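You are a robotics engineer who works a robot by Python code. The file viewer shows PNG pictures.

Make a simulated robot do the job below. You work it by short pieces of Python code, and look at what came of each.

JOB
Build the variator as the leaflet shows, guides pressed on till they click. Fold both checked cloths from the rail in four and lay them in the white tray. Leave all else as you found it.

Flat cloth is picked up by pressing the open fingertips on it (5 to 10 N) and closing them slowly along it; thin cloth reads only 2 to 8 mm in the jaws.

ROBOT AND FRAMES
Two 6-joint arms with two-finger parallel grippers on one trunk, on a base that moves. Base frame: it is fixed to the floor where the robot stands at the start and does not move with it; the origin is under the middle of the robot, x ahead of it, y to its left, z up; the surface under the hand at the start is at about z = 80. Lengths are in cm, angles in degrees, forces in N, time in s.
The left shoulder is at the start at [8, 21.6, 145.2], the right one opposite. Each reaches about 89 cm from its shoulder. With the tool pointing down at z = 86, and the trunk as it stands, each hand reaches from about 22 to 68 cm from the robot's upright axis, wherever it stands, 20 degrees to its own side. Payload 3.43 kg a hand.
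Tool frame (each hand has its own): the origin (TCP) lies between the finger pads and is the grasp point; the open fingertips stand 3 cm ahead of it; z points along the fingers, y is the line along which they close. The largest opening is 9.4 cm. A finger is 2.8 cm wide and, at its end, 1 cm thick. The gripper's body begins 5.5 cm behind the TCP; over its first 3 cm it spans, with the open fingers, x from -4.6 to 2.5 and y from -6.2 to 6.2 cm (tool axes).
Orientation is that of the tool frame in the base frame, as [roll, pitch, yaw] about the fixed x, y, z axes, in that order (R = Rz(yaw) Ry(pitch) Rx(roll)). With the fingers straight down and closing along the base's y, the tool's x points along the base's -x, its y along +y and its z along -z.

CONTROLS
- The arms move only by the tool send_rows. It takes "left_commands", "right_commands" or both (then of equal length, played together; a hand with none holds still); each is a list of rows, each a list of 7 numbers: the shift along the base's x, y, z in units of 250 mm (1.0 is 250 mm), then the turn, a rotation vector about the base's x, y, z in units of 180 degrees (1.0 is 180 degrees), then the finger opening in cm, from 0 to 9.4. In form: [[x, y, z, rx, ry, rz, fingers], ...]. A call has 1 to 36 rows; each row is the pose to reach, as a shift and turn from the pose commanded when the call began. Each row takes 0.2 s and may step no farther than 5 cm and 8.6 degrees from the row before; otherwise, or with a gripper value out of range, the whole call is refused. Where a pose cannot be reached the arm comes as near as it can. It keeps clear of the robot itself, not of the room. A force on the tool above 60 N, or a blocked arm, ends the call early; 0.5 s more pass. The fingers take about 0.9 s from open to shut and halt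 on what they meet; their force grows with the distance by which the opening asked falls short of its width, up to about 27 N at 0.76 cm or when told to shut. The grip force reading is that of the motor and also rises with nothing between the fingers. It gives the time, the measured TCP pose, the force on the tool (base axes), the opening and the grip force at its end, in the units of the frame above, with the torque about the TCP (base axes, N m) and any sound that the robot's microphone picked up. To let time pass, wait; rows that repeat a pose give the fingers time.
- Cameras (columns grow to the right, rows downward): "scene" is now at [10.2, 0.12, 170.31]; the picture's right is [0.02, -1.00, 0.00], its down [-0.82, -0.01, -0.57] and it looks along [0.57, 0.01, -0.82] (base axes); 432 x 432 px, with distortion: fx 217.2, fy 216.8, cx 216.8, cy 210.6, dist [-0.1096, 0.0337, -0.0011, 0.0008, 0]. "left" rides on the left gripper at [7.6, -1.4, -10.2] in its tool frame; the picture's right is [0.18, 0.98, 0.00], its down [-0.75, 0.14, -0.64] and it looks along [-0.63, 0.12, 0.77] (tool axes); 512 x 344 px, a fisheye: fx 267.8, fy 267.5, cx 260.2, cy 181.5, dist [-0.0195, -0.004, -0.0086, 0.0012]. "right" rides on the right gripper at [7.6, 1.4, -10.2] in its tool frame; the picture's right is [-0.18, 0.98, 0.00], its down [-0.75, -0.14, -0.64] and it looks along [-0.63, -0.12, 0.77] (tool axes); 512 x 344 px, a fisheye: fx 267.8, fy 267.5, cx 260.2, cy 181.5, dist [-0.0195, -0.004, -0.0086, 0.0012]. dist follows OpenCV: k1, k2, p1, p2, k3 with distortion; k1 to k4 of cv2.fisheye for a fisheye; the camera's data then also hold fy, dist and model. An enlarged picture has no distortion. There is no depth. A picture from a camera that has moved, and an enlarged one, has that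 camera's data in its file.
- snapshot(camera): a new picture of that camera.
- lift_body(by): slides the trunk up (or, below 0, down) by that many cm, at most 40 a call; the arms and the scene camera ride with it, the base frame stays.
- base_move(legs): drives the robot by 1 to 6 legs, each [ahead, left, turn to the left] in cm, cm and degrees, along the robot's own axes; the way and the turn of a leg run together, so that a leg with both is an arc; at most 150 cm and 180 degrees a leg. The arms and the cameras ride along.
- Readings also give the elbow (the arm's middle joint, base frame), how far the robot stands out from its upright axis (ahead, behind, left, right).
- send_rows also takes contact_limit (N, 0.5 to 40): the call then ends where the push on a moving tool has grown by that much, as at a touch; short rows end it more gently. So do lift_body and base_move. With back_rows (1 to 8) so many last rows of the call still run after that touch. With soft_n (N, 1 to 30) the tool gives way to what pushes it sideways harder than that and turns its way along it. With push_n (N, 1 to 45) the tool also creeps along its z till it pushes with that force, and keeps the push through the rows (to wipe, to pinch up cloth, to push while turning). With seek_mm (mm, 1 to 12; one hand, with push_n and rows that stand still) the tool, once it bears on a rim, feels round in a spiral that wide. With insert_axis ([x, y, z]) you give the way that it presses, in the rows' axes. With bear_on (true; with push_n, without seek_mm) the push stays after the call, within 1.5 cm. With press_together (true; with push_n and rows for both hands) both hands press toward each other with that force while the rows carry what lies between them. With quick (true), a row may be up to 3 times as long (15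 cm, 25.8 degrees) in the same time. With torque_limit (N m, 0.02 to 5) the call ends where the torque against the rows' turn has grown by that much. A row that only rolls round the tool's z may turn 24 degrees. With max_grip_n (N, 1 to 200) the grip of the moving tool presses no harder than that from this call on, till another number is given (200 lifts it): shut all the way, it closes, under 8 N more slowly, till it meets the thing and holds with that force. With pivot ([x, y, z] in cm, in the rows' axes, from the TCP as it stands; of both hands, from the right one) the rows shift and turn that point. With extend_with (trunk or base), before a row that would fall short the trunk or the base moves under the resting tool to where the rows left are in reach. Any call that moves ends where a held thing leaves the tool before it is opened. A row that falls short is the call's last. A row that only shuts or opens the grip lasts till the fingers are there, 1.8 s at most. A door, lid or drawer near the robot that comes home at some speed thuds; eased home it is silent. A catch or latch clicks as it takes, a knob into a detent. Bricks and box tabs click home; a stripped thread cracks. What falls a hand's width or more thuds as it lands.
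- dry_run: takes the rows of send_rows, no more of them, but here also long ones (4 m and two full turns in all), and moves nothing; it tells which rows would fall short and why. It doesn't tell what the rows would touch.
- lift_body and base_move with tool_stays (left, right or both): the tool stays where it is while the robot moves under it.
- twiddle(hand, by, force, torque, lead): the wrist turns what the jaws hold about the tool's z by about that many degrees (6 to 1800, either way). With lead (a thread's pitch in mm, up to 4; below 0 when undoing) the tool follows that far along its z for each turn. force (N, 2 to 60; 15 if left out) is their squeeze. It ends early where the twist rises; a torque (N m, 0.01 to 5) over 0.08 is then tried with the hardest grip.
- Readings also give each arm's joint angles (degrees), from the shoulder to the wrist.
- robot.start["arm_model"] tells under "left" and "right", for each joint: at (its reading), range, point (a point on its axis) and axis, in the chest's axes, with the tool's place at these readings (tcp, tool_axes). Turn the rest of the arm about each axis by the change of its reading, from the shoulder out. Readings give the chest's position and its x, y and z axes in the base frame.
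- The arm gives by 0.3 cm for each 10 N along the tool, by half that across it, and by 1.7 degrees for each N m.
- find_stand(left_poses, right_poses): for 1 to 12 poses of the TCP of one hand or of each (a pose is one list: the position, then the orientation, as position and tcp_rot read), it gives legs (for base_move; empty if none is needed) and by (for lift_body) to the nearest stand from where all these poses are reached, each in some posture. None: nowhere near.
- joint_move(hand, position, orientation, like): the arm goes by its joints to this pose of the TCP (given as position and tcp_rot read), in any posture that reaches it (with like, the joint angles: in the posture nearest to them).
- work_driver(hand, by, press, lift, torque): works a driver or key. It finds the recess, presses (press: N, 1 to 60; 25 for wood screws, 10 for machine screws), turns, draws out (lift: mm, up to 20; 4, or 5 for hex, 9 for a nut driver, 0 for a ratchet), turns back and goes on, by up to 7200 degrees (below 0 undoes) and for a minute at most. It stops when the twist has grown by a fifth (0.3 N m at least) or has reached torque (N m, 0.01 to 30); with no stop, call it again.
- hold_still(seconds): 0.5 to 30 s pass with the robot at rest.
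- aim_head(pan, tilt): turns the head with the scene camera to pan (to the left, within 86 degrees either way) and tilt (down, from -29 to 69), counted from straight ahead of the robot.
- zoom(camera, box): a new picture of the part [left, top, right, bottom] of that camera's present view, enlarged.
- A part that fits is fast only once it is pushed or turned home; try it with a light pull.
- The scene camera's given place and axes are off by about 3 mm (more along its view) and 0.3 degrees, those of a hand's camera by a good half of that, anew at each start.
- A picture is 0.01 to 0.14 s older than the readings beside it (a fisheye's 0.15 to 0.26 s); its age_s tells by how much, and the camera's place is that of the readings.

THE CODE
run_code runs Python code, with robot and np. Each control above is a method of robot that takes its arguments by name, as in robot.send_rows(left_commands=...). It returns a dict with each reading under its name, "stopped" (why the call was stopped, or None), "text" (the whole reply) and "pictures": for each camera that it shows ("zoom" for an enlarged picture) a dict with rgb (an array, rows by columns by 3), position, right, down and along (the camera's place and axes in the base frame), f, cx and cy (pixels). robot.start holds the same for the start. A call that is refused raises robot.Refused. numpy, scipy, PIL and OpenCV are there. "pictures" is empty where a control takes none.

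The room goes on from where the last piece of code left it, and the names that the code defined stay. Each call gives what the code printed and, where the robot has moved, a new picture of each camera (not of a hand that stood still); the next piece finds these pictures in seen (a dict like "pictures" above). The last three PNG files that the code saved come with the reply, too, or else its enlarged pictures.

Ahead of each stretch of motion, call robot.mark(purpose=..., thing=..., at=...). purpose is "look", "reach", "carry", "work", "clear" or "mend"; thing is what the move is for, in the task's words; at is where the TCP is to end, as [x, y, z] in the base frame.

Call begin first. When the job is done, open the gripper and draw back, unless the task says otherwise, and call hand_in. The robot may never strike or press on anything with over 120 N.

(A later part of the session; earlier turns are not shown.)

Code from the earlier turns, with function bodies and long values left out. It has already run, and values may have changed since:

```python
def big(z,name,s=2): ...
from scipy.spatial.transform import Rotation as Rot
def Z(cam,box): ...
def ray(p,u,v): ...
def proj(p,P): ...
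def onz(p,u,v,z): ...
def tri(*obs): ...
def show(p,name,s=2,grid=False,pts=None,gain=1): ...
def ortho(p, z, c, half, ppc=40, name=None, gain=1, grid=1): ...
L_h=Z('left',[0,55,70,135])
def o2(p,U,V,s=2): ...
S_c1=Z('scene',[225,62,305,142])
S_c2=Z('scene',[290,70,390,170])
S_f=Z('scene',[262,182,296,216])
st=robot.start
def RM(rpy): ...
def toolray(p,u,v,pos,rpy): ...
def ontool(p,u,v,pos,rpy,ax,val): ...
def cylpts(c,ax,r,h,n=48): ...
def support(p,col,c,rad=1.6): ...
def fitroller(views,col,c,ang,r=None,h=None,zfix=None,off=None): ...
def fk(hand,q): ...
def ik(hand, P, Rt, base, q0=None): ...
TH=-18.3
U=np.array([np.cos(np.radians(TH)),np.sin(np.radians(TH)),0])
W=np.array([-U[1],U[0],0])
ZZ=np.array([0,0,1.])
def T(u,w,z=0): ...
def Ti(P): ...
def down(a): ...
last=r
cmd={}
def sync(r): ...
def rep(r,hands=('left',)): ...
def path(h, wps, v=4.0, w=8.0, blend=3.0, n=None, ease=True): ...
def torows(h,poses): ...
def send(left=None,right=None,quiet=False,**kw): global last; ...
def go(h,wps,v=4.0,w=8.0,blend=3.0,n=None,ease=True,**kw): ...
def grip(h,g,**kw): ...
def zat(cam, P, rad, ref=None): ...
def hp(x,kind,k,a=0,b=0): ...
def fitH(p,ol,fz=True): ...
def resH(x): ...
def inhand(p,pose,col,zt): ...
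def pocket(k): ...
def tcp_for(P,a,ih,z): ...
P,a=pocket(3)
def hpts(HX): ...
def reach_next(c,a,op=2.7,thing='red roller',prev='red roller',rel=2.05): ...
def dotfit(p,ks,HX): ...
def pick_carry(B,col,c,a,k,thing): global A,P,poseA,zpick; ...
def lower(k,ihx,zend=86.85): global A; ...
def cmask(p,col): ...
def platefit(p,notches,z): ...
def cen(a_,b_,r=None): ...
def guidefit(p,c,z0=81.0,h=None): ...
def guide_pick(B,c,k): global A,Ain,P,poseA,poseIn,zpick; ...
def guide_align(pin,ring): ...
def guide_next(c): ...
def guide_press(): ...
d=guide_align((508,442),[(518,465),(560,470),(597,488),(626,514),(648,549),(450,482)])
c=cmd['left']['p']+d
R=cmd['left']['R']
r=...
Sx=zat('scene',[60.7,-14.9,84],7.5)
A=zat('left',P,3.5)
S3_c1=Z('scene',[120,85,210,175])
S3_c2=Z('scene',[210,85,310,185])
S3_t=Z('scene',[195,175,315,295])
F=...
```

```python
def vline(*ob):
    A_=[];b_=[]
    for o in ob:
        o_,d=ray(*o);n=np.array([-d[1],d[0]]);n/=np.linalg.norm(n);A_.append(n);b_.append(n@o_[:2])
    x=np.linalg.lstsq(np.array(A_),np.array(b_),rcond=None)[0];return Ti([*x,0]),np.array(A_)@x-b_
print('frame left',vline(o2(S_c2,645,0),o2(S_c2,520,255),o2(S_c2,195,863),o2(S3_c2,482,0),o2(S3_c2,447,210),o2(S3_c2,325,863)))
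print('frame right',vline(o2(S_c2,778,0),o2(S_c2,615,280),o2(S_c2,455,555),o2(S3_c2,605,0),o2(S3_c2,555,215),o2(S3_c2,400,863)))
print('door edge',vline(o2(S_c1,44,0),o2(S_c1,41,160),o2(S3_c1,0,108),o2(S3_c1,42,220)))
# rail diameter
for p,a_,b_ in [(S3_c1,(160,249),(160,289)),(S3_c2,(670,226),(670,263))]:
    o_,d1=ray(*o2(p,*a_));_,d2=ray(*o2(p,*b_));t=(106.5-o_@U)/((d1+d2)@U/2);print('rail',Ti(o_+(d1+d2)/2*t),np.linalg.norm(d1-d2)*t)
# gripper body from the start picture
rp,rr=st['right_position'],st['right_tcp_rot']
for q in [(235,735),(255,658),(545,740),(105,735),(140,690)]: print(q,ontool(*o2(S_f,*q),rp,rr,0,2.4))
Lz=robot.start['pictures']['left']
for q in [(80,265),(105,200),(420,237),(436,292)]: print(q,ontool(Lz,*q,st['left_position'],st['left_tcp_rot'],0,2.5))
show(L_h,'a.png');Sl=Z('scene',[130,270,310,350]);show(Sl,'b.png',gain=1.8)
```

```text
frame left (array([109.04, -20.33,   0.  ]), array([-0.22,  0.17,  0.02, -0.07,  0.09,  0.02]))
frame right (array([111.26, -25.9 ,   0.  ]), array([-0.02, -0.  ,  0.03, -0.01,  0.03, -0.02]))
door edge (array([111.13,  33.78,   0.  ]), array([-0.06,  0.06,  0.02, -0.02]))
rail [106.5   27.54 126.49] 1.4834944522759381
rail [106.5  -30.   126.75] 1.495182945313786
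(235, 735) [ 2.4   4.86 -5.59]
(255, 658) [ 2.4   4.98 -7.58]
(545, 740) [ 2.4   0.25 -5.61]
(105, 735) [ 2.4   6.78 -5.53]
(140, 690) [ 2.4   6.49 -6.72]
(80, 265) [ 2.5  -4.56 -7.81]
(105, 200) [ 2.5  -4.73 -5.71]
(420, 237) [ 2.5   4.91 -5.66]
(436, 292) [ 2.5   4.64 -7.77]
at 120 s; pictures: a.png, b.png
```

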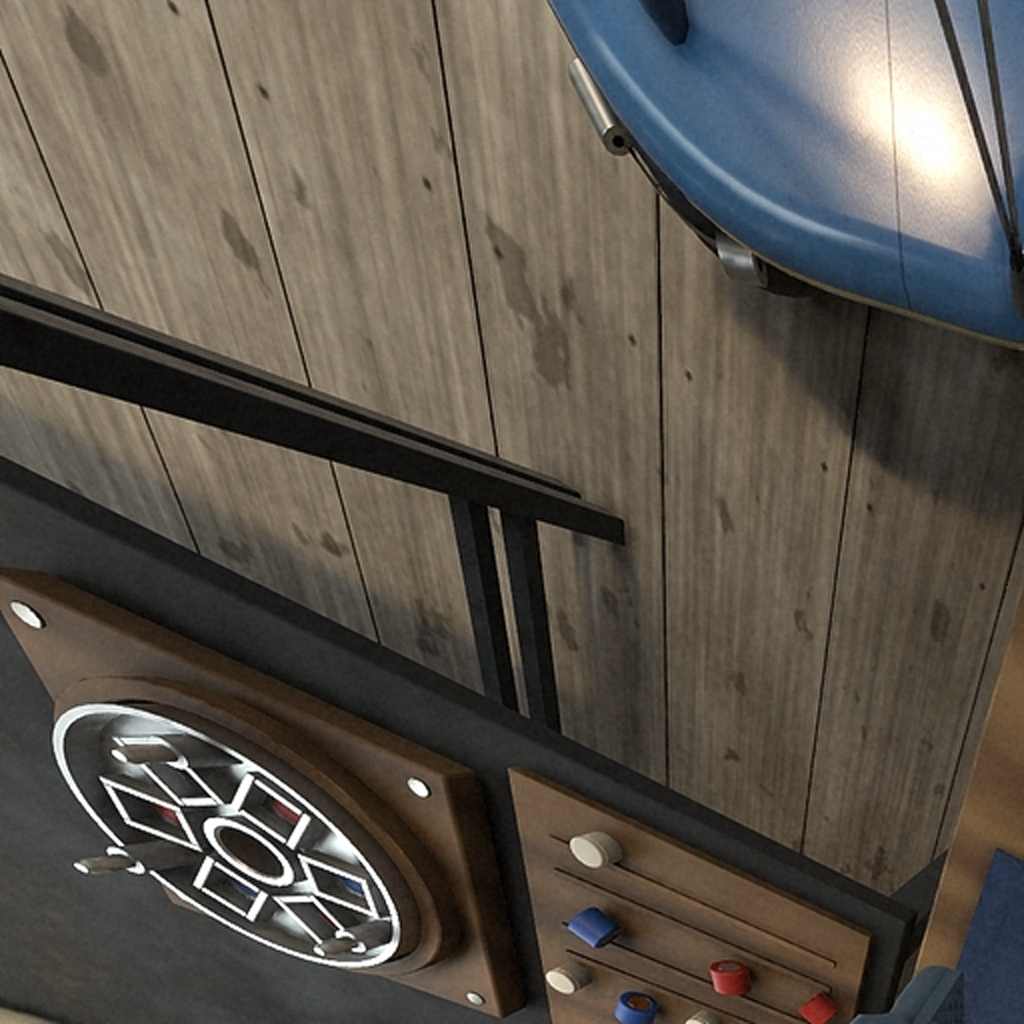

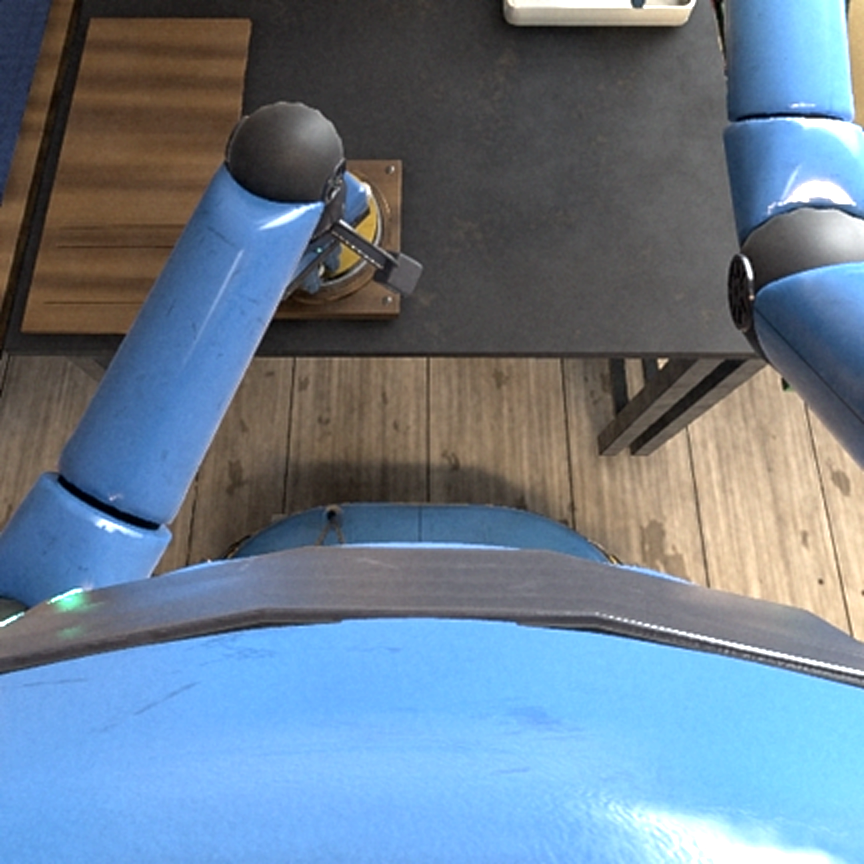

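```python
b0=np.array([-0.27,0.28,0])
for q in [(552,0),(600,95),(660,180),(740,250),(830,292),(1020,348),(575,60),(618,150),(790,295)]:
    print(q,[np.round(onz(*o2(L_h,*q),z)-b0,1)[:2] for z in (8,15,22)])
for q in [(420,503),(330,503),(500,508),(570,528),(620,562),(235,555)]:
    print(q,[np.round(Ti(onz(*o2(Sl,*q),z))-[21.8,-4.08,0],1)[:2] for z in (8,15,22)])
print('leg foot',Ti(onz(*o2(Sl,602,455),0)),Ti(onz(*o2(Sl,622,455),0)),Ti(onz(*o2(Sl,650,455),0)),Ti(onz(*o2(L_h,624,544),0)),Ti(onz(*o2(L_h,624,520),0)))
def Rt(a,tilt=0,about=None):
    # hand heading a (relative to the bench), fingers leaning by tilt towards the direction 'about'
    R=down(TH+a)
    if tilt:
        d=U if about is None else about
        R=Rot.from_rotvec(np.cross(-ZZ,d)*np.radians(tilt)).as_matrix()@R
    return R
def chk(st_,items):
    b=(*T(st_[0],st_[1])[:2],TH+st_[2],st_[3]);print('stand',st_)
    for n,h,P_,R_ in items:
        best=min((ik(h,P_,R_,b,q0=[0,20,0,70,0,-90,q7]) for q7 in (-80,0,80)),key=lambda x:x[1])
        print('  ',n,h,np.round(best[0]),best[1])
RL=Rt(-90,12);RR=Rt(90,12)
rail=lambda w,L=2.4:T(106.5,w,126.6)-RL[:,2]*L
red=[('red','left',rail(21.7),RL),('red','right',rail(2.8),RR),('red up','left',rail(21.7,9),RL),('red up','right',rail(2.8,9),RR)]
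blue=[('blue','left',rail(-6.3),RL),('blue','right',rail(-26),RR),('blue up','left',rail(-6.3,9),RL),('blue up','right',rail(-26,9),RR)]
tray=[('tray','left',T(101,-16.6,94),Rt(-90,15)),('tray','right',T(101,-28.3,94),Rt(90,15)),('tray','left',T(91,-16.6,84),Rt(-90,25)),('tray','right',T(91,-28.3,84),Rt(90,25))]
chk((34.5,-1,0,145.2),red+blue+tray)
chk((34.5,-1,0,139),red+blue+tray)
chk((34.5,-6,-10,139),blue+tray)
```

```text
(552, 0) [array([  9.4, -36.4]), array([ 11.9, -32.2]), array([ 14.5, -28. ])]
(600, 95) [array([ 13.3, -34. ]), array([ 15.6, -30. ]), array([ 17.9, -26. ])]
(660, 180) [array([ 16.9, -29.9]), array([ 18.9, -26.2]), array([ 21. , -22.5])]
(740, 250) [array([ 19.5, -23.1]), array([ 21.4, -19.8]), array([ 23.3, -16.5])]
(830, 292) [array([ 20.4, -14.1]), array([ 22.2, -11.5]), array([24. , -8.8])]
(1020, 348) [array([20.2,  6.5]), array([22. ,  7.8]), array([23.8,  9. ])]
(575, 60) [array([ 11.9, -35.6]), array([ 14.3, -31.5]), array([ 16.7, -27.4])]
(618, 150) [array([ 16. , -33.5]), array([ 18.1, -29.5]), array([ 20.2, -25.6])]
(790, 295) [array([ 21.4, -18.5]), array([ 23.2, -15.5]), array([ 24.9, -12.6])]
(420, 503) [array([25.8, -0.2]), array([25.1, -0.2]), array([24.4, -0.2])]
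(330, 503) [array([25.6, 12.9]), array([25. , 12.3]), array([24.3, 11.8])]
(500, 508) [array([ 25.3, -11.8]), array([ 24.6, -11.3]), array([ 24. , -10.8])]
(570, 528) [array([ 22.9, -21.8]), array([ 22.3, -20.8]), array([ 21.8, -19.9])]
(620, 562) [array([ 18.8, -28.5]), array([ 18.4, -27.3]), array([ 18. , -26.1])]
(235, 555) [array([19., 26.]), array([18.6, 24.8]), array([18.2, 23.7])]
leg foot [ 55.28 -32.7    0.  ] [ 55.32 -35.83   0.  ] [ 55.37 -40.21   0.  ] [ 57.68 -32.86  -0.  ] [ 55.03 -32.72   0.  ]
stand (34.5, -1, 0, 145.2)
   red left [   1.   62.    0.   67.    0. -115.  -91.] 2.3
   red right [ -23.   70.    0.   51.   -5. -109.  -69.] 0.0
   red up left [   1.   72.    0.   56.    0. -115.  -91.] 5.49
   red up right [ -24.   75.    0.   51.   -5. -115.  -69.] 0.63
   blue left [ -24.   71.    0.   48.   -5. -108.  -68.] 0.0
   blue right [   3.   62.    0.   66.    1. -115.  -93.] 2.24
   blue up left [ -25.   76.    0.   50.   -6. -115.  -68.] 0.04
   blue up right [   3.   72.    0.   56.    1. -115.  -93.] 5.43
   tray left [-35.  58.   0.  12. -10. -55. -51.] 3.3
   tray right [  6.  31.   0.  62.   2. -78. -96.] 0.0
   tray left [-43.  46.   0.  12. -25. -42. -31.] 0.75
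   tray right [   8.    9.    0.   75.    4.  -59. -100.] 0.0
stand (34.5, -1, 0, 139)
   red left [   1.   72.    0.   55.    0. -115.  -91.] 4.11
   red right [ -23.   77.    0.   48.   -5. -113.  -69.] 0.0
   red up left [   1.   87.    0.   37.    0. -115.  -91.] 5.99
   red up right [ -24.   86.    0.   40.   -5. -115.  -69.] 1.03
   blue left [ -24.   78.    0.   44.   -5. -111.  -68.] 0.0
   blue right [   3.   72.    0.   55.    1. -115.  -93.] 4.05
   blue up left [ -25.   85.    0.   40.   -6. -115.  -68.] 0.43
   blue up right [   3.   87.    0.   37.    1. -115.  -93.] 5.92
   tray left [-35.  63.   0.  12. -10. -62. -52.] 1.09
   tray right [  6.  31.   0.  73.   2. -89. -96.] 0.0
   tray left [-43.  35.   0.  46. -19. -63. -41.] 0.0
   tray right [  8.   7.   0.  88.   4. -70. -99.] 0.0
stand (34.5, -6, -10, 139)
   blue left [ -10.   73.    0.   54.   -5. -115.  -73.] 4.44
   blue right [ -12.   74.    0.   53.   -1. -115.  -88.] 0.3
   blue up left [ -10.   89.    0.   35.   -5. -115.  -72.] 6.14
   blue up right [ -12.   85.    0.   41.   -1. -115.  -88.] 2.18
   tray left [-22.  40.   0.  56.  -8. -84. -59.] 0.0
   tray right [-10.  38.   0.  61.  -0. -84. -90.] 0.0
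   tray left [-30.  19.   0.  71. -17. -71. -47.] 0.0
   tray right [-10.  13.   0.  80.  -0. -68. -90.] 0.0
at 120 s; pictures: none, as the robot has not moved
```

```python
def railp(w,L,t): return T(106.5,w,126.6)-Rt(0,t)[:,2]*L
def rp_(wl,wr,t=20):
    return [(n,h,railp(w,L,tt),Rt(a,tt)) for n,L,tt in (('grasp',2.4,t),('pre',6,t+4)) for h,w,a in (('left',wl,-90),('right',wr,90))]
lay=[('lay0','left',T(79.6,-7,96),Rt(-180)),('lay0','right',T(60.4,-7,96),Rt(0)),('lay1','left',T(79.6,-21.5,83.5),Rt(-180,25,W)),('lay1','right',T(60.4,-21.5,83.5),Rt(0,25,W))]
pin=[('pinch','left',T(70,-9.2,83),Rt(-90)),('pinch','right',T(70,-20.9,83),Rt(90)),('up','left',T(73,-9.2,99),Rt(-90,10)),('up','right',T(73,-20.9,99),Rt(90,10))]
tray=[('tray0','left',T(97.5,-16.7,95),Rt(-90,25)),('tray0','right',T(97.5,-28.4,95),Rt(90,25)),('tray1','left',T(88.5,-16.7,84),Rt(-90,25)),('tray1','right',T(88.5,-28.4,84),Rt(90,25))]
chk((30.5,0,0,145.2),rp_(21.7,2.8))
chk((32,-4,-10,145.2),rp_(-6.3,-26)+lay+pin+tray)
chk((34,-5,-10,141),rp_(-6.3,-26,24)+lay+pin+tray)
```

```text
stand (30.5, 0, 0, 145.2)
   grasp left [   0.   61.    0.   69.    0. -110.  -90.] 0.0
   grasp right [ -22.   70.    0.   49.   -7. -100.  -70.] 0.0
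   pre left [   0.   59.    0.   78.    0. -113.  -90.] 0.0
   pre right [ -23.   67.    0.   61.   -9. -105.  -71.] 0.0
stand (32, -4, -10, 145.2)
   grasp left [ -12.   59.    0.   72.   -8. -112.  -72.] 0.0
   grasp right [ -11.   65.    0.   60.   -0. -105.  -90.] 0.0
   pre left [ -13.   59.    0.   79.  -10. -115.  -73.] 0.4
   pre right [ -11.   63.    0.   70.   -0. -109.  -90.] 0.0
   lay0 left [ -22.   12.    0.   95.    0. -107. -148.] 0.0
   lay0 right [ -49.   -6.    0.  116.    0. -111.   39.] 0.0
   lay1 left [ -42.   47.    0.   12.  -15.  -77. -123.] 3.56
   lay1 right [ -2. -16.   0. 100.  25. -88. -10.] 0.0
   pinch left [-33.   2.   0.  85.   0. -87. -47.] 0.0
   pinch right [-20.  -1.   0.  88.  -0. -87. -80.] 0.0
   up left [ -34.    3.    0.  112.   -7. -107.  -49.] 0.0
   up right [ -20.   -0.    0.  116.   -2. -105.  -81.] 0.0
   tray0 left [-26.  36.   0.  53. -15. -69. -51.] 0.0
   tray0 right [ -8.  29.   0.  64.   1. -69. -92.] 0.0
   tray1 left [-32.  25.   0.  50. -19. -58. -40.] 0.0
   tray1 right [ -8.  15.   0.  66.   1. -56. -93.] 0.0
stand (34, -5, -10, 141)
   grasp left [ -12.   59.    0.   81.  -10. -115.  -74.] 1.4
   grasp right [ -12.   63.    0.   72.   -1. -111.  -89.] 0.0
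   pre left [ -14.   58.    0.   87.  -13. -115.  -75.] 2.79
   pre right [ -12.   62.    0.   81.   -1. -114.  -89.] 0.0
   lay0 left [ -23.   10.    0.  105.    0. -115. -147.] 0.3
   lay0 right [ -53.   -6.    0.  123.    0. -115.   43.] 1.3
   lay1 left [ -43.   50.    0.   12.  -15.  -83. -122.] 0.14
   lay1 right [ -3. -21.   0. 111.  25. -93.  -6.] 0.0
   pinch left [-35.  -2.   0.  97.   0. -95. -45.] 0.0
   pinch right [-22.  -5.   0. 100.  -0. -95. -78.] 0.0
   up left [ -35.    2.    0.  121.   -8. -115.  -49.] 0.29
   up right [ -22.   -0.    0.  124.   -2. -114.  -79.] 0.0
   tray0 left [-26.  31.   0.  69. -15. -80. -54.] 0.0
   tray0 right [ -9.  26.   0.  78.   0. -78. -91.] 0.0
   tray1 left [-33.  19.   0.  69. -18. -69. -44.] 0.0
   tray1 right [ -9.  10.   0.  81.   0. -66. -91.] 0.0
at 120 s; pictures: none, as the robot has not moved
```

```python
robot.mark(purpose='clear',thing='guide',at=[57,-11,98])
grip('left',2.3,quiet=True)
p0=cmd['left']['p'].copy()
go('left',[(p0+[0,0,4.5],None,None),(T(64,16,101),Rt(-10,8),4.4)],v=3.5,blend=3)
Sx=zat('scene',[60.7,-14.9,84],7.5);show(Sx,'b.png',gain=1.4)
robot.mark(purpose='reach',thing='red checked cloth',at=[float(x) for x in railp(21.7,2.4,20)])
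r=robot.base_move(legs=[[8.7,4.1,0]]);last=r;sync(r);rep(r,('left','right'));print(r['robot x, y, heading'],Ti(r['robot x, y, heading'][:2]+[0]))
```

```text
t 124.0 stopped: None
 left pos [65.79, -4.95, 100.95] rot [178.5, 8.1, 151.8] F [-0.7, -0.2, -0.3] M [0.15, -0.11, 0.0] w 4.3 gf 0.2 q [-2.4, -2.9, 0.0, 122.5, -0.5, -111.3, -7.4]
 left joints allow a turn about the tool's z of: [160.0, -180.0]
t 125.6 stopped: None
 left pos [75.22, -3.9, 101.1] rot [178.4, 8.0, 151.8] F [-0.6, 0.9, 0.8] M [-0.03, -0.12, -0.12] w 4.3 gf 0.2 q [-2.3, -2.8, 0.0, 122.4, -0.5, -111.6, -7.4]
 right pos [75.84, -51.05, 98.82] rot [179.9, 0.1, 161.2] F [0.0, 0.1, -1.0] M [0.04, -0.03, 0.08] w 9.4 gf 0.0 q [3.0, 24.6, 0.0, 81.9, 0.1, -106.5, -2.7]
[28.88, -9.66, -18.7] [30.45 -0.1   0.  ]
at 126 s; pictures: scene, right, left, b.png
```

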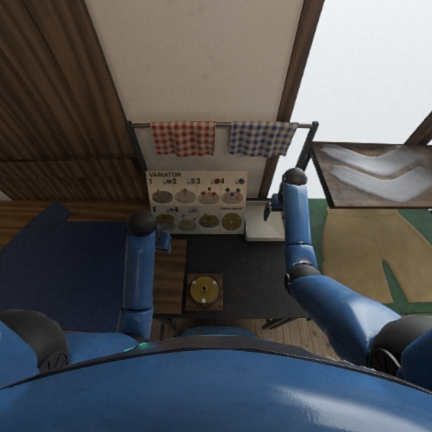

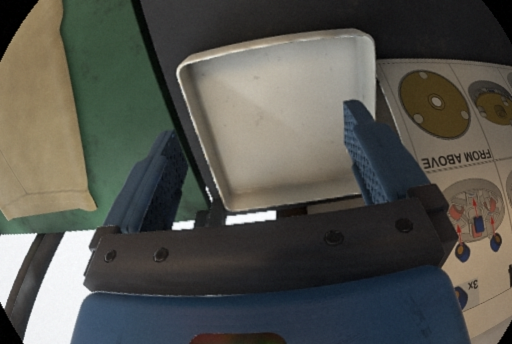

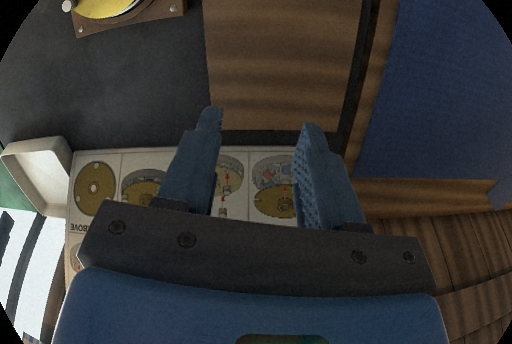

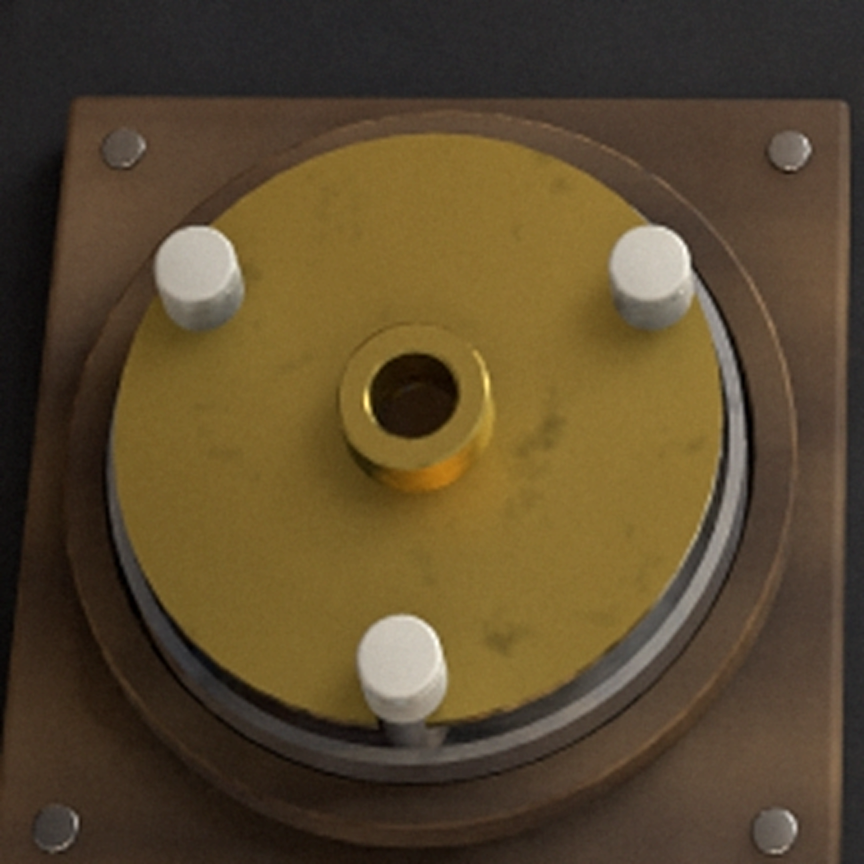

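```python
S4_c1=Z('scene',[122,100,222,200]); S4_c2=Z('scene',[220,100,325,205])
show(S4_c1,'a.png',gain=1.3);show(S4_c2,'b.png',gain=1.3)
def basenow():
    c=last['chest position'];ax=np.array(last['chest axes']);return (c[0],c[1],np.degrees(np.arctan2(ax[0][1],ax[0][0])),c[2])
def ikpath(h,poses,b=None,q=None):
    b=b or basenow();q=np.array(q if q is not None else last[h+'_joint angles']);out=[]
    for p,R,g in poses:
        q,e=ik(h,p,R,b,q);out.append((q,e))
    print(h,'n',len(poses),'max err',max(e for q,e in out),'q6',np.round([q[5] for q,e in out]).astype(int).tolist(),'last',np.round(q))
    return out
def both(wl,wr,v=4,w=7.5,blend=5,**kw):
    n=max(len(path('left',wl,v,w,blend)),len(path('right',wr,v,w,blend)))
    return path('left',wl,v,w,blend,n),path('right',wr,v,w,blend,n)
def dry(pl=None,pr=None):
    a={}
    if pl: a['left_commands']=[[float(x) for x in r_] for r_ in torows('left',pl)]
    if pr: a['right_commands']=[[float(x) for x in r_] for r_ in torows('right',pr)]
    print(robot.dry_run(**a)['text'])
pl,pr=both([(T(92,21,121),Rt(-55,32),4.6),(T(99.5,21.7,134),Rt(-90,33),None),(railp(21.7,6.0,24),Rt(-90,24),None)],
           [(T(92,-9,121),Rt(55,30),4.6),(T(99.5,2.8,134),Rt(90,33),None),(railp(2.8,6.0,24),Rt(90,24),None)],blend=4)
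ikpath('left',pl);ikpath('right',pr);dry(pl,pr)
for p,R,g in pl[-7:]: print(Ti(p+R@[0,2.3,3]),Ti(p+R@[0,-2.3,3]))
```

```text
left n 16 max err 0.55 q6 [-112, -113, -114, -114, -114, -114, -113, -112, -112, -113, -115, -115, -115, -115, -115, -113] last [   1.   60.    0.   78.    0. -113.  -90.]
right n 16 max err 0.0 q6 [-107, -109, -110, -111, -111, -112, -112, -112, -111, -112, -112, -112, -111, -109, -106, -104] last [ -23.   68.    0.   59.   -9. -104.  -71.]
left hand would fall short: row 13 (row 13: joint 5 at its end (1 is at the shoulder); short by 2.8 cm and 6.0 degrees; another posture of the arm reaches the last pose; with extend_with the robot looks for a place from which the rows are in reach)
[ 97.34  22.19 123.01] [ 93.84  20.19 120.8 ]
[ 98.8   22.08 125.46] [ 95.14  20.56 123.13]
[100.24  21.96 127.9 ] [ 96.47  20.93 125.48]
[101.66  21.83 130.32] [ 97.82  21.31 127.84]
[103.31  21.67 131.96] [ 99.45  21.67 129.45]
[106.04  21.7  131.04] [101.94  21.7  128.96]
[107.38  21.7  130.28] [103.18  21.7  128.41]
at 126 s; pictures: scene, a.png, b.png
```

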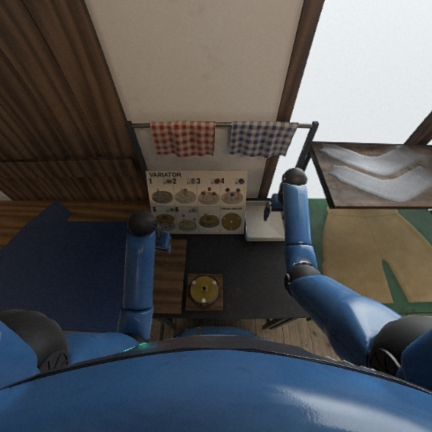

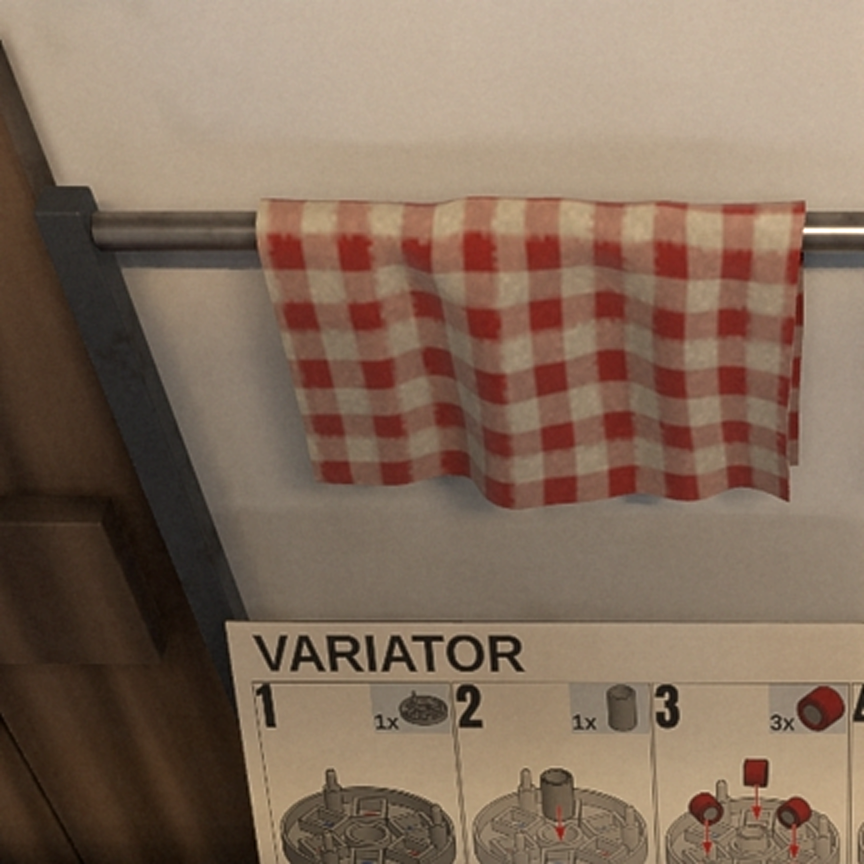

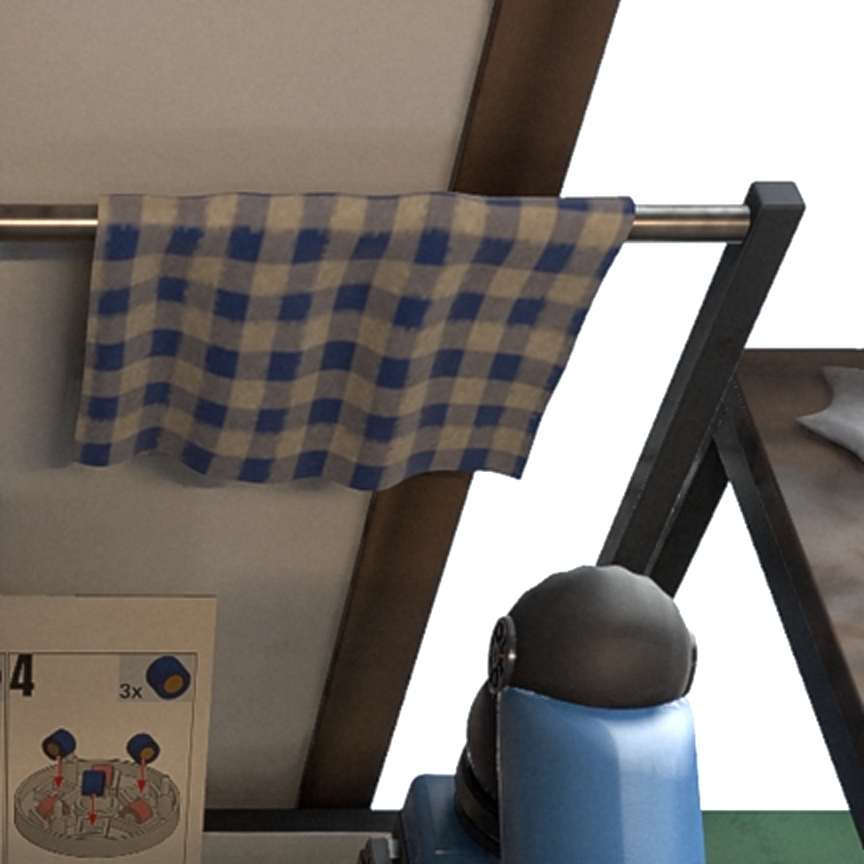

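```python
for k,o in {'red TL':[o2(S_c1,243,209),o2(S3_c1,254,235),o2(S4_c1,261,199)],'red TR':[o2(S_c1,769,294),o2(S3_c1,809,239),o2(S4_c1,805,201)],'railL':[o2(S_c1,76,219),o2(S3_c1,83,269),o2(S4_c1,93,231)],'railR':[o2(S_c2,783,333),o2(S3_c2,731,245),o2(S4_c2,747,223)],'blueTL':[o2(S_c2,200,217),o2(S3_c2,99,213),o2(S4_c2,101,196)],'blueTR':[o2(S_c2,676,293),o2(S3_c2,618,217),o2(S4_c2,633,198)]}.items():
    P_,e=tri(*o);print(k,Ti(P_),e)
pl,pr=both([(T(92,21,121),Rt(-55,35),4.6),(T(100.5,21.7,133.5),Rt(-90,38),None),(railp(21.7,6.0,26),Rt(-90,26),None)],
           [(T(92,-9,121),Rt(55,32),4.6),(T(100.5,2.8,133.5),Rt(90,36),None),(railp(2.8,6.0,26),Rt(90,26),None)],blend=4)
ikpath('left',pl);ikpath('right',pr)
t=robot.dry_run(left_commands=[[float(x) for x in r_] for r_ in torows('left',pl)],right_commands=[[float(x) for x in r_] for r_ in torows('right',pr)])['text'];print(t)
if 'fall short' not in t:
    robot.mark(purpose='reach',thing='red checked cloth',at=[float(x) for x in railp(21.7,2.4,20)])
    send(left=pl,right=pr)
    AL=zat('left',T(106.5,21.7,127),6);AR=zat('right',T(106.5,2.8,127),6)
    show(AL,'a.png',pts=[T(106.5,w,126.6) for w in range(16,31)]);show(AR,'b.png',pts=[T(106.5,w,126.6) for w in range(-5,9)])
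```

```text
red TL [106.57  23.32 127.89] [0.058, 0.023, 0.039]
red TR [107.23   1.18 127.53] [0.009, 0.045, 0.043]
railL [106.45  30.64 126.49] [0.047, 0.016, 0.031]
railR [106.8  -32.84 126.66] [0.107, 0.077, 0.064]
blueTL [107.16  -4.74 127.59] [0.023, 0.051, 0.039]
blueTR [107.27 -27.64 127.54] [0.019, 0.024, 0.024]
left n 16 max err 0.0 q6 [-112, -113, -113, -113, -112, -111, -110, -109, -109, -110, -111, -111, -111, -111, -112, -112] last [   1.   58.    0.   80.    0. -112.  -90.]
right n 16 max err 0.0 q6 [-107, -108, -109, -110, -110, -110, -110, -110, -109, -110, -110, -109, -107, -105, -105, -104] last [ -24.   66.    0.   62.  -10. -104.  -71.]
every row is in reach
t 130.0 stopped: None
 left pos [105.7, -11.97, 131.86] rot [153.9, -0.1, 71.8] F [-1.4, 0.3, 0.9] M [0.14, -0.19, -0.11] w 4.6 gf 0.0 q [0.7, 57.7, 0.0, 80.7, 0.0, -112.4, -90.2]
 right pos [99.74, -29.98, 131.81] rot [-153.7, -0.1, -108.3] F [-0.3, 2.0, -0.1] M [-0.21, -0.14, -0.07] w 4.68 gf 0.1 q [-23.8, 65.4, 0.0, 62.8, -10.5, -103.7, -71.3]
 left joints allow a turn about the tool's z of: [80.0, -260.0]
 right joints allow a turn about the tool's z of: [240.0, -100.0]
at 130 s; pictures: scene, right, left, a.png, b.png
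```

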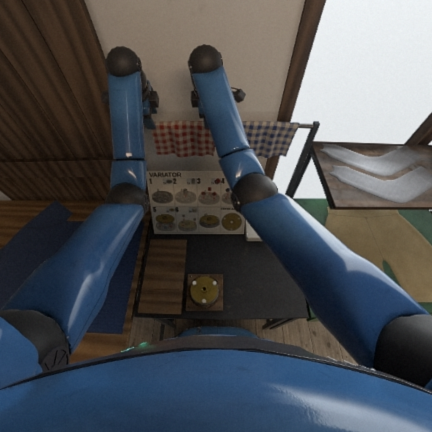

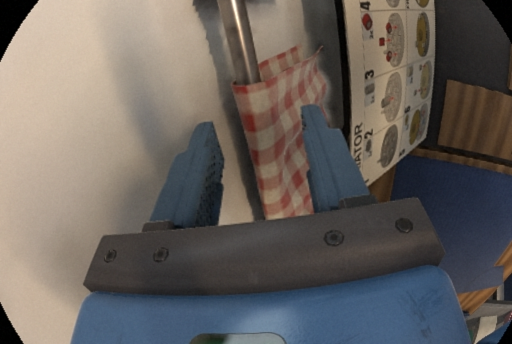

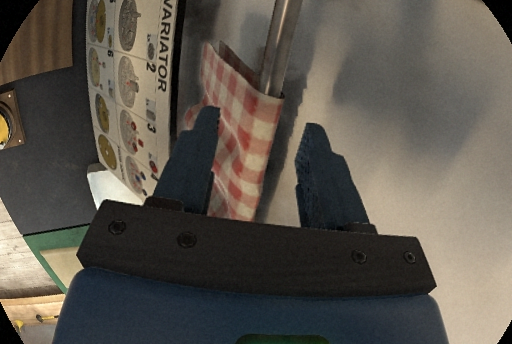

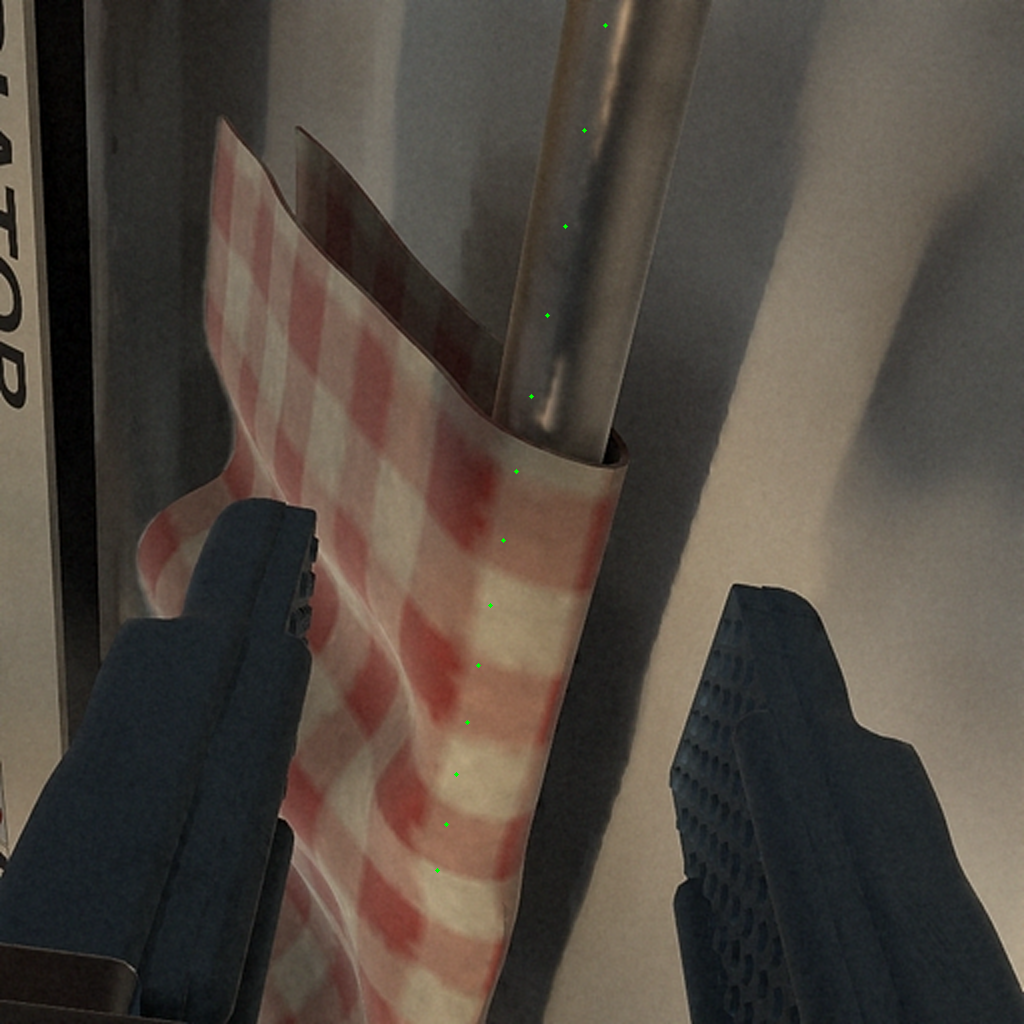

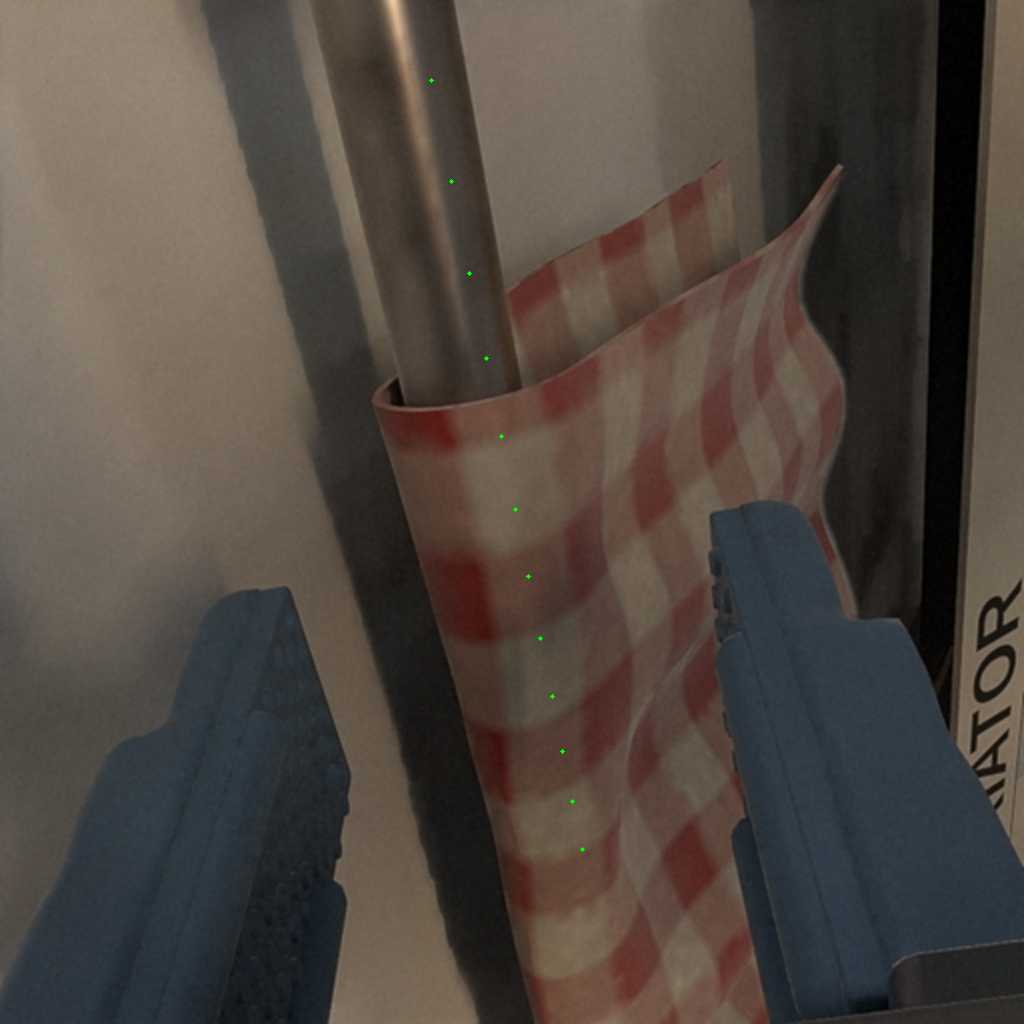

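```python
def railfit(obs_):
    A_=[];b_=[]
    for o,wt in obs_:
        o_,d=ray(*o);o_=Ti(o_);d=Ti(d);n=np.array([-d[2],d[0]]);n/=np.linalg.norm(n);A_.append(n*wt);b_.append(wt*(n@o_[[0,2]]))
    x=np.linalg.lstsq(np.array(A_),np.array(b_),rcond=None)[0];return x,np.array(A_)@x-b_
print(railfit([(o2(AL,598,200),1),(o2(S4_c1,170,231),.5),(o2(S3_c1,160,269),.5)]))
print(railfit([(o2(AR,424.5,200),1),(o2(S4_c1,835,231),.5),(o2(S3_c1,835,271),.5)]))
for k,o in {'front BL':[o2(AL,222,116),o2(S4_c1,321,482),o2(S_c1,184,529)],'front BR':[o2(AR,840,164),o2(S4_c1,789,501),o2(S_c1,647,634)],'back BR':[o2(AR,725,158),o2(S4_c1,799,465),o2(S_c1,663,604)],'TR':[o2(AR,385,403),o2(S4_c1,805,201)],'TL':[o2(AL,615,466),o2(S4_c1,261,199)]}.items():
    P_,e=tri(*o);print(k,Ti(P_),e)
print(Ti(onz(*o2(AL,298,126),113.6)))
```

```text
(array([107.22, 126.05]), array([-0.  ,  0.01, -0.01]))
(array([107.13, 126.25]), array([ 0.  , -0.01,  0.01]))
front BL [106.26  24.25 113.54] [0.059, 0.096, 0.129]
front BR [105.89   1.74 112.82] [0.485, 0.255, 0.248]
back BR [108.2    1.36 113.04] [0.472, 0.2, 0.286]
TR [108.47   0.91 126.51] [0.339, 0.339]
TL [107.29  23.54 127.55] [0.074, 0.074]
[107.8   24.18 113.6 ]
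at 130 s; pictures: none, as the robot has not moved
```

```python
RU,RZ=107.05,126.35
def railp(w,L,t): return T(RU,w,RZ)-Rt(0,t)[:,2]*L
pl,pr=both([(railp(21.9,4.3,22),Rt(-90,22),4.0),(railp(21.9,2.2,19),Rt(-90,19),3.8)],[(railp(2.65,4.3,22),Rt(90,22),4.0),(railp(2.65,2.2,19),Rt(90,19),3.8)],v=1.3,w=3,blend=1)
send(left=pl,right=pr,quiet=True)
hold=lambda h,g,n=1:[(cmd[h]['p'],cmd[h]['R'],g)]*n
r=send(left=hold('left',0),right=hold('right',0),max_grip_n=7)
AL=zat('left',T(RU,21.9,127),5);AR=zat('right',T(RU,2.65,127),5)
show(AL,'a.png',gain=1.4);show(AR,'b.png',gain=1.4)
```

```text
t 134.0 stopped: None
 left pos [108.14, -12.57, 128.37] rot [161.1, 0.0, 71.9] F [0.0, -1.2, 1.4] M [0.16, -0.32, 0.04] w 1.92 gf 6.6 q [0.8, 62.1, 0.0, 65.2, 0.2, -108.4, -90.3]
 right pos [102.12, -30.89, 128.4] rot [-160.7, 0.0, -108.3] F [2.9, -0.9, 1.0] M [0.0, -0.29, 0.0] w 1.88 gf 7.2 q [-22.0, 72.5, 0.0, 42.3, -7.1, -96.7, -70.2]
 left joints allow a turn about the tool's z of: [80.0, -260.0]
 right joints allow a turn about the tool's z of: [240.0, -100.0]
at 134 s; pictures: scene, right, left, a.png, b.png
```

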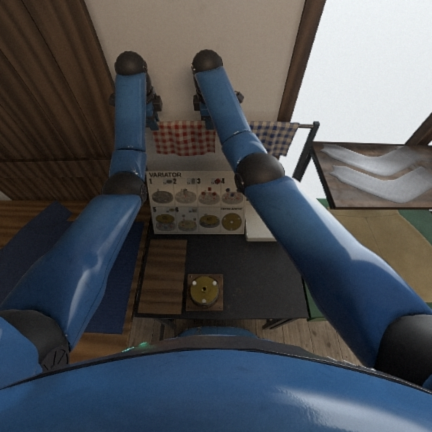

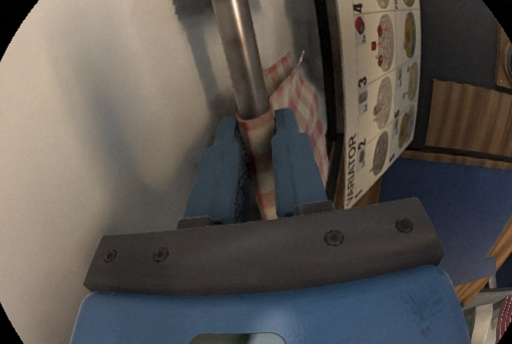

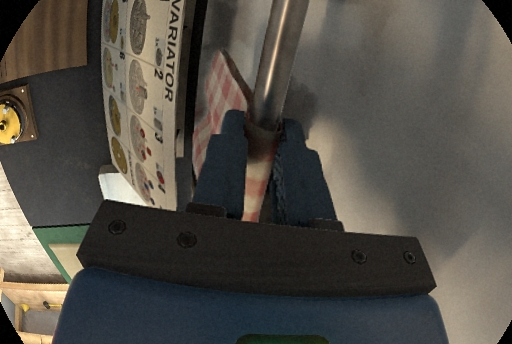

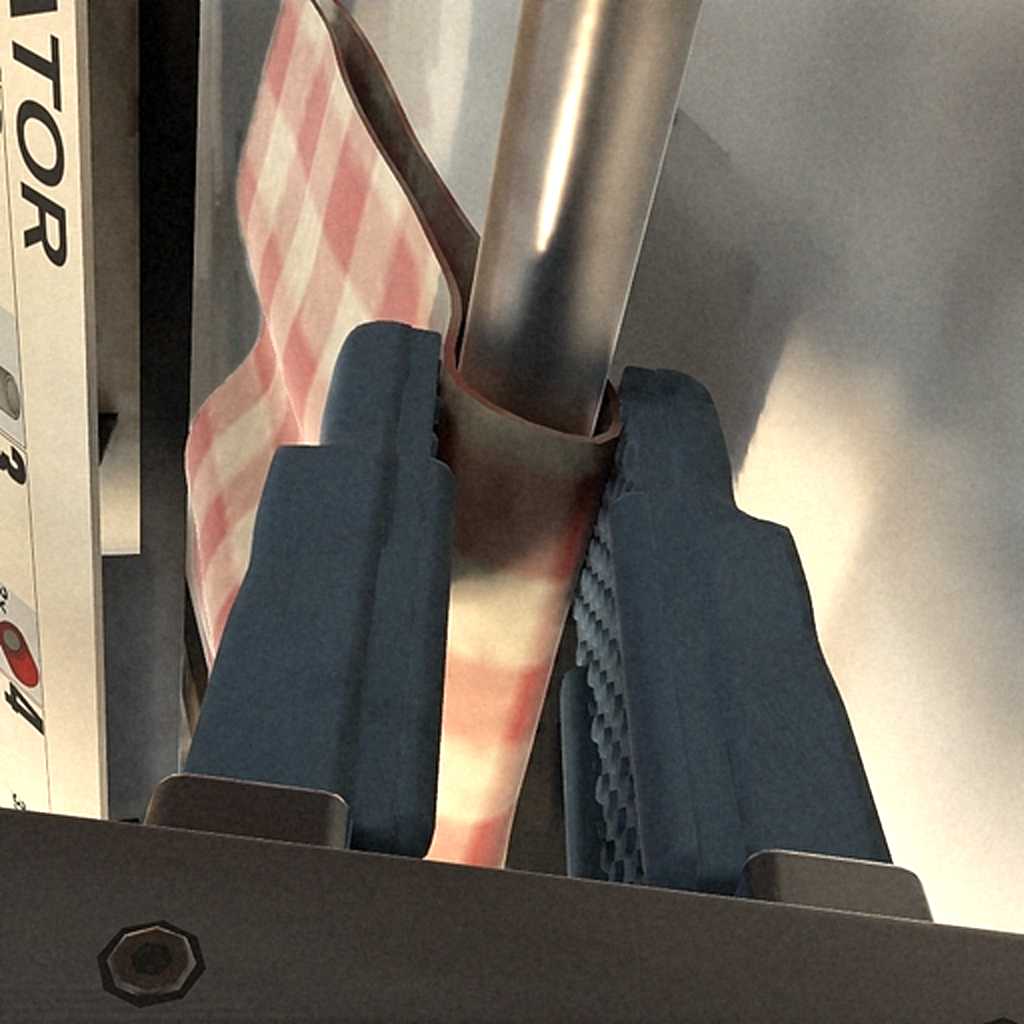

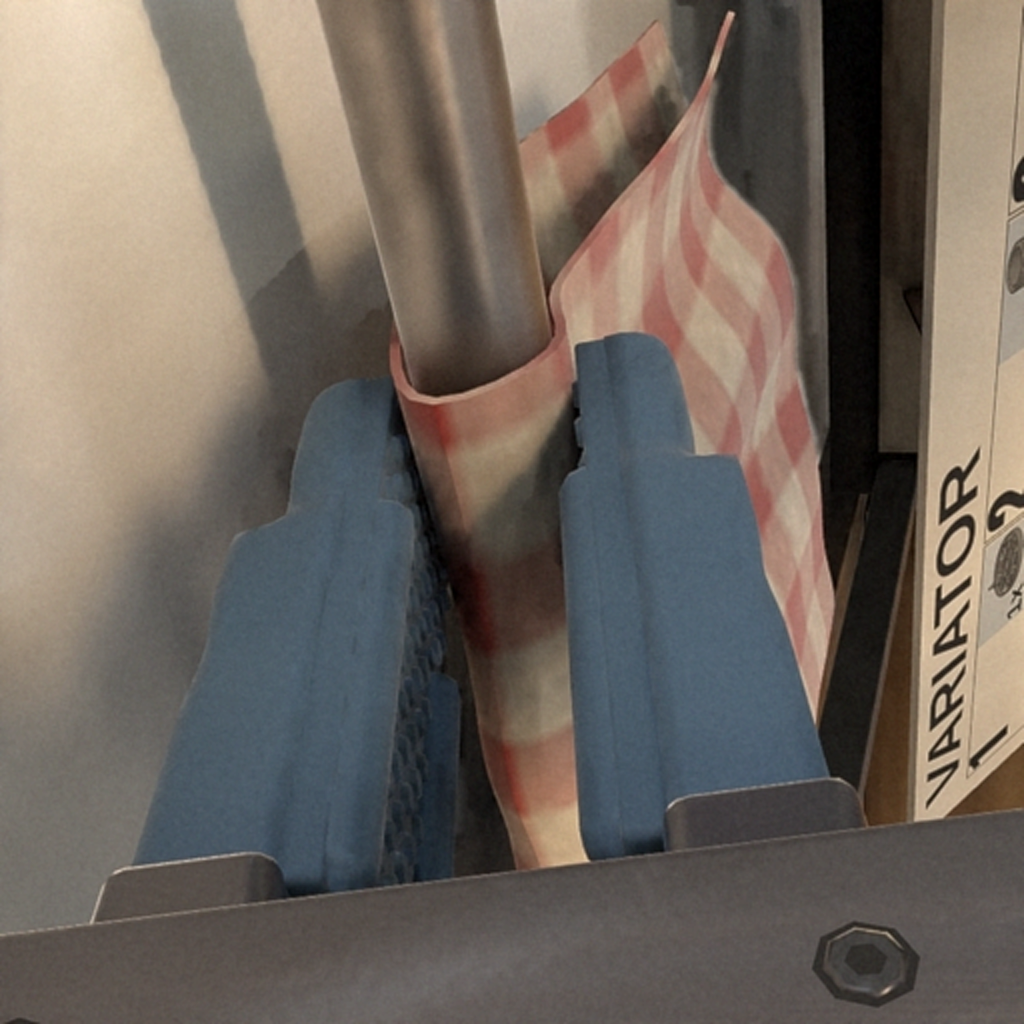

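```python
robot.mark(purpose='work',thing='red checked cloth',at=[float(x) for x in railp(21.9,4.8,19)])
Ls=np.r_[np.linspace(2.4,3.0,4),np.linspace(3.12,4.4,11),4.6,4.8]
r=send(left=[(railp(21.9,L,19),Rt(-90,19),0) for L in Ls],right=[(railp(2.65,L,19),Rt(90,19),0) for L in Ls],max_grip_n=9)
AL=zat('left',T(RU,21.9,128),5);AR=zat('right',T(RU,2.65,128),5)
show(AL,'a.png',gain=1.2);show(AR,'b.png',gain=1.4)
```

```text
t 136.7 stopped: stopped in row 11 (right hand): the held thing left the tool; the commanded pose is now the measured one
 left pos [107.6, -12.42, 129.84] rot [160.9, -0.2, 71.7] F [-3.1, 0.3, 0.8] M [0.23, -0.01, -0.01] w 0.56 gf 2.9 q [0.8, 62.5, 0.0, 67.4, 0.0, -110.8, -90.5]
 right pos [101.61, -30.71, 129.84] rot [-161.0, -0.1, -108.3] F [-0.2, 1.0, -0.1] M [0.06, -0.04, 0.01] w 0.44 gf 0.1 q [-22.2, 72.8, 0.0, 44.6, -7.1, -99.5, -70.5]
 left joints allow a turn about the tool's z of: [80.0, -260.0]
 right joints allow a turn about the tool's z of: [240.0, -100.0]
 stopped in row 11 (right hand): the held thing left the tool; the commanded pose is now the measured one
at 139 s; pictures: scene, right, left, a.png, b.png
```

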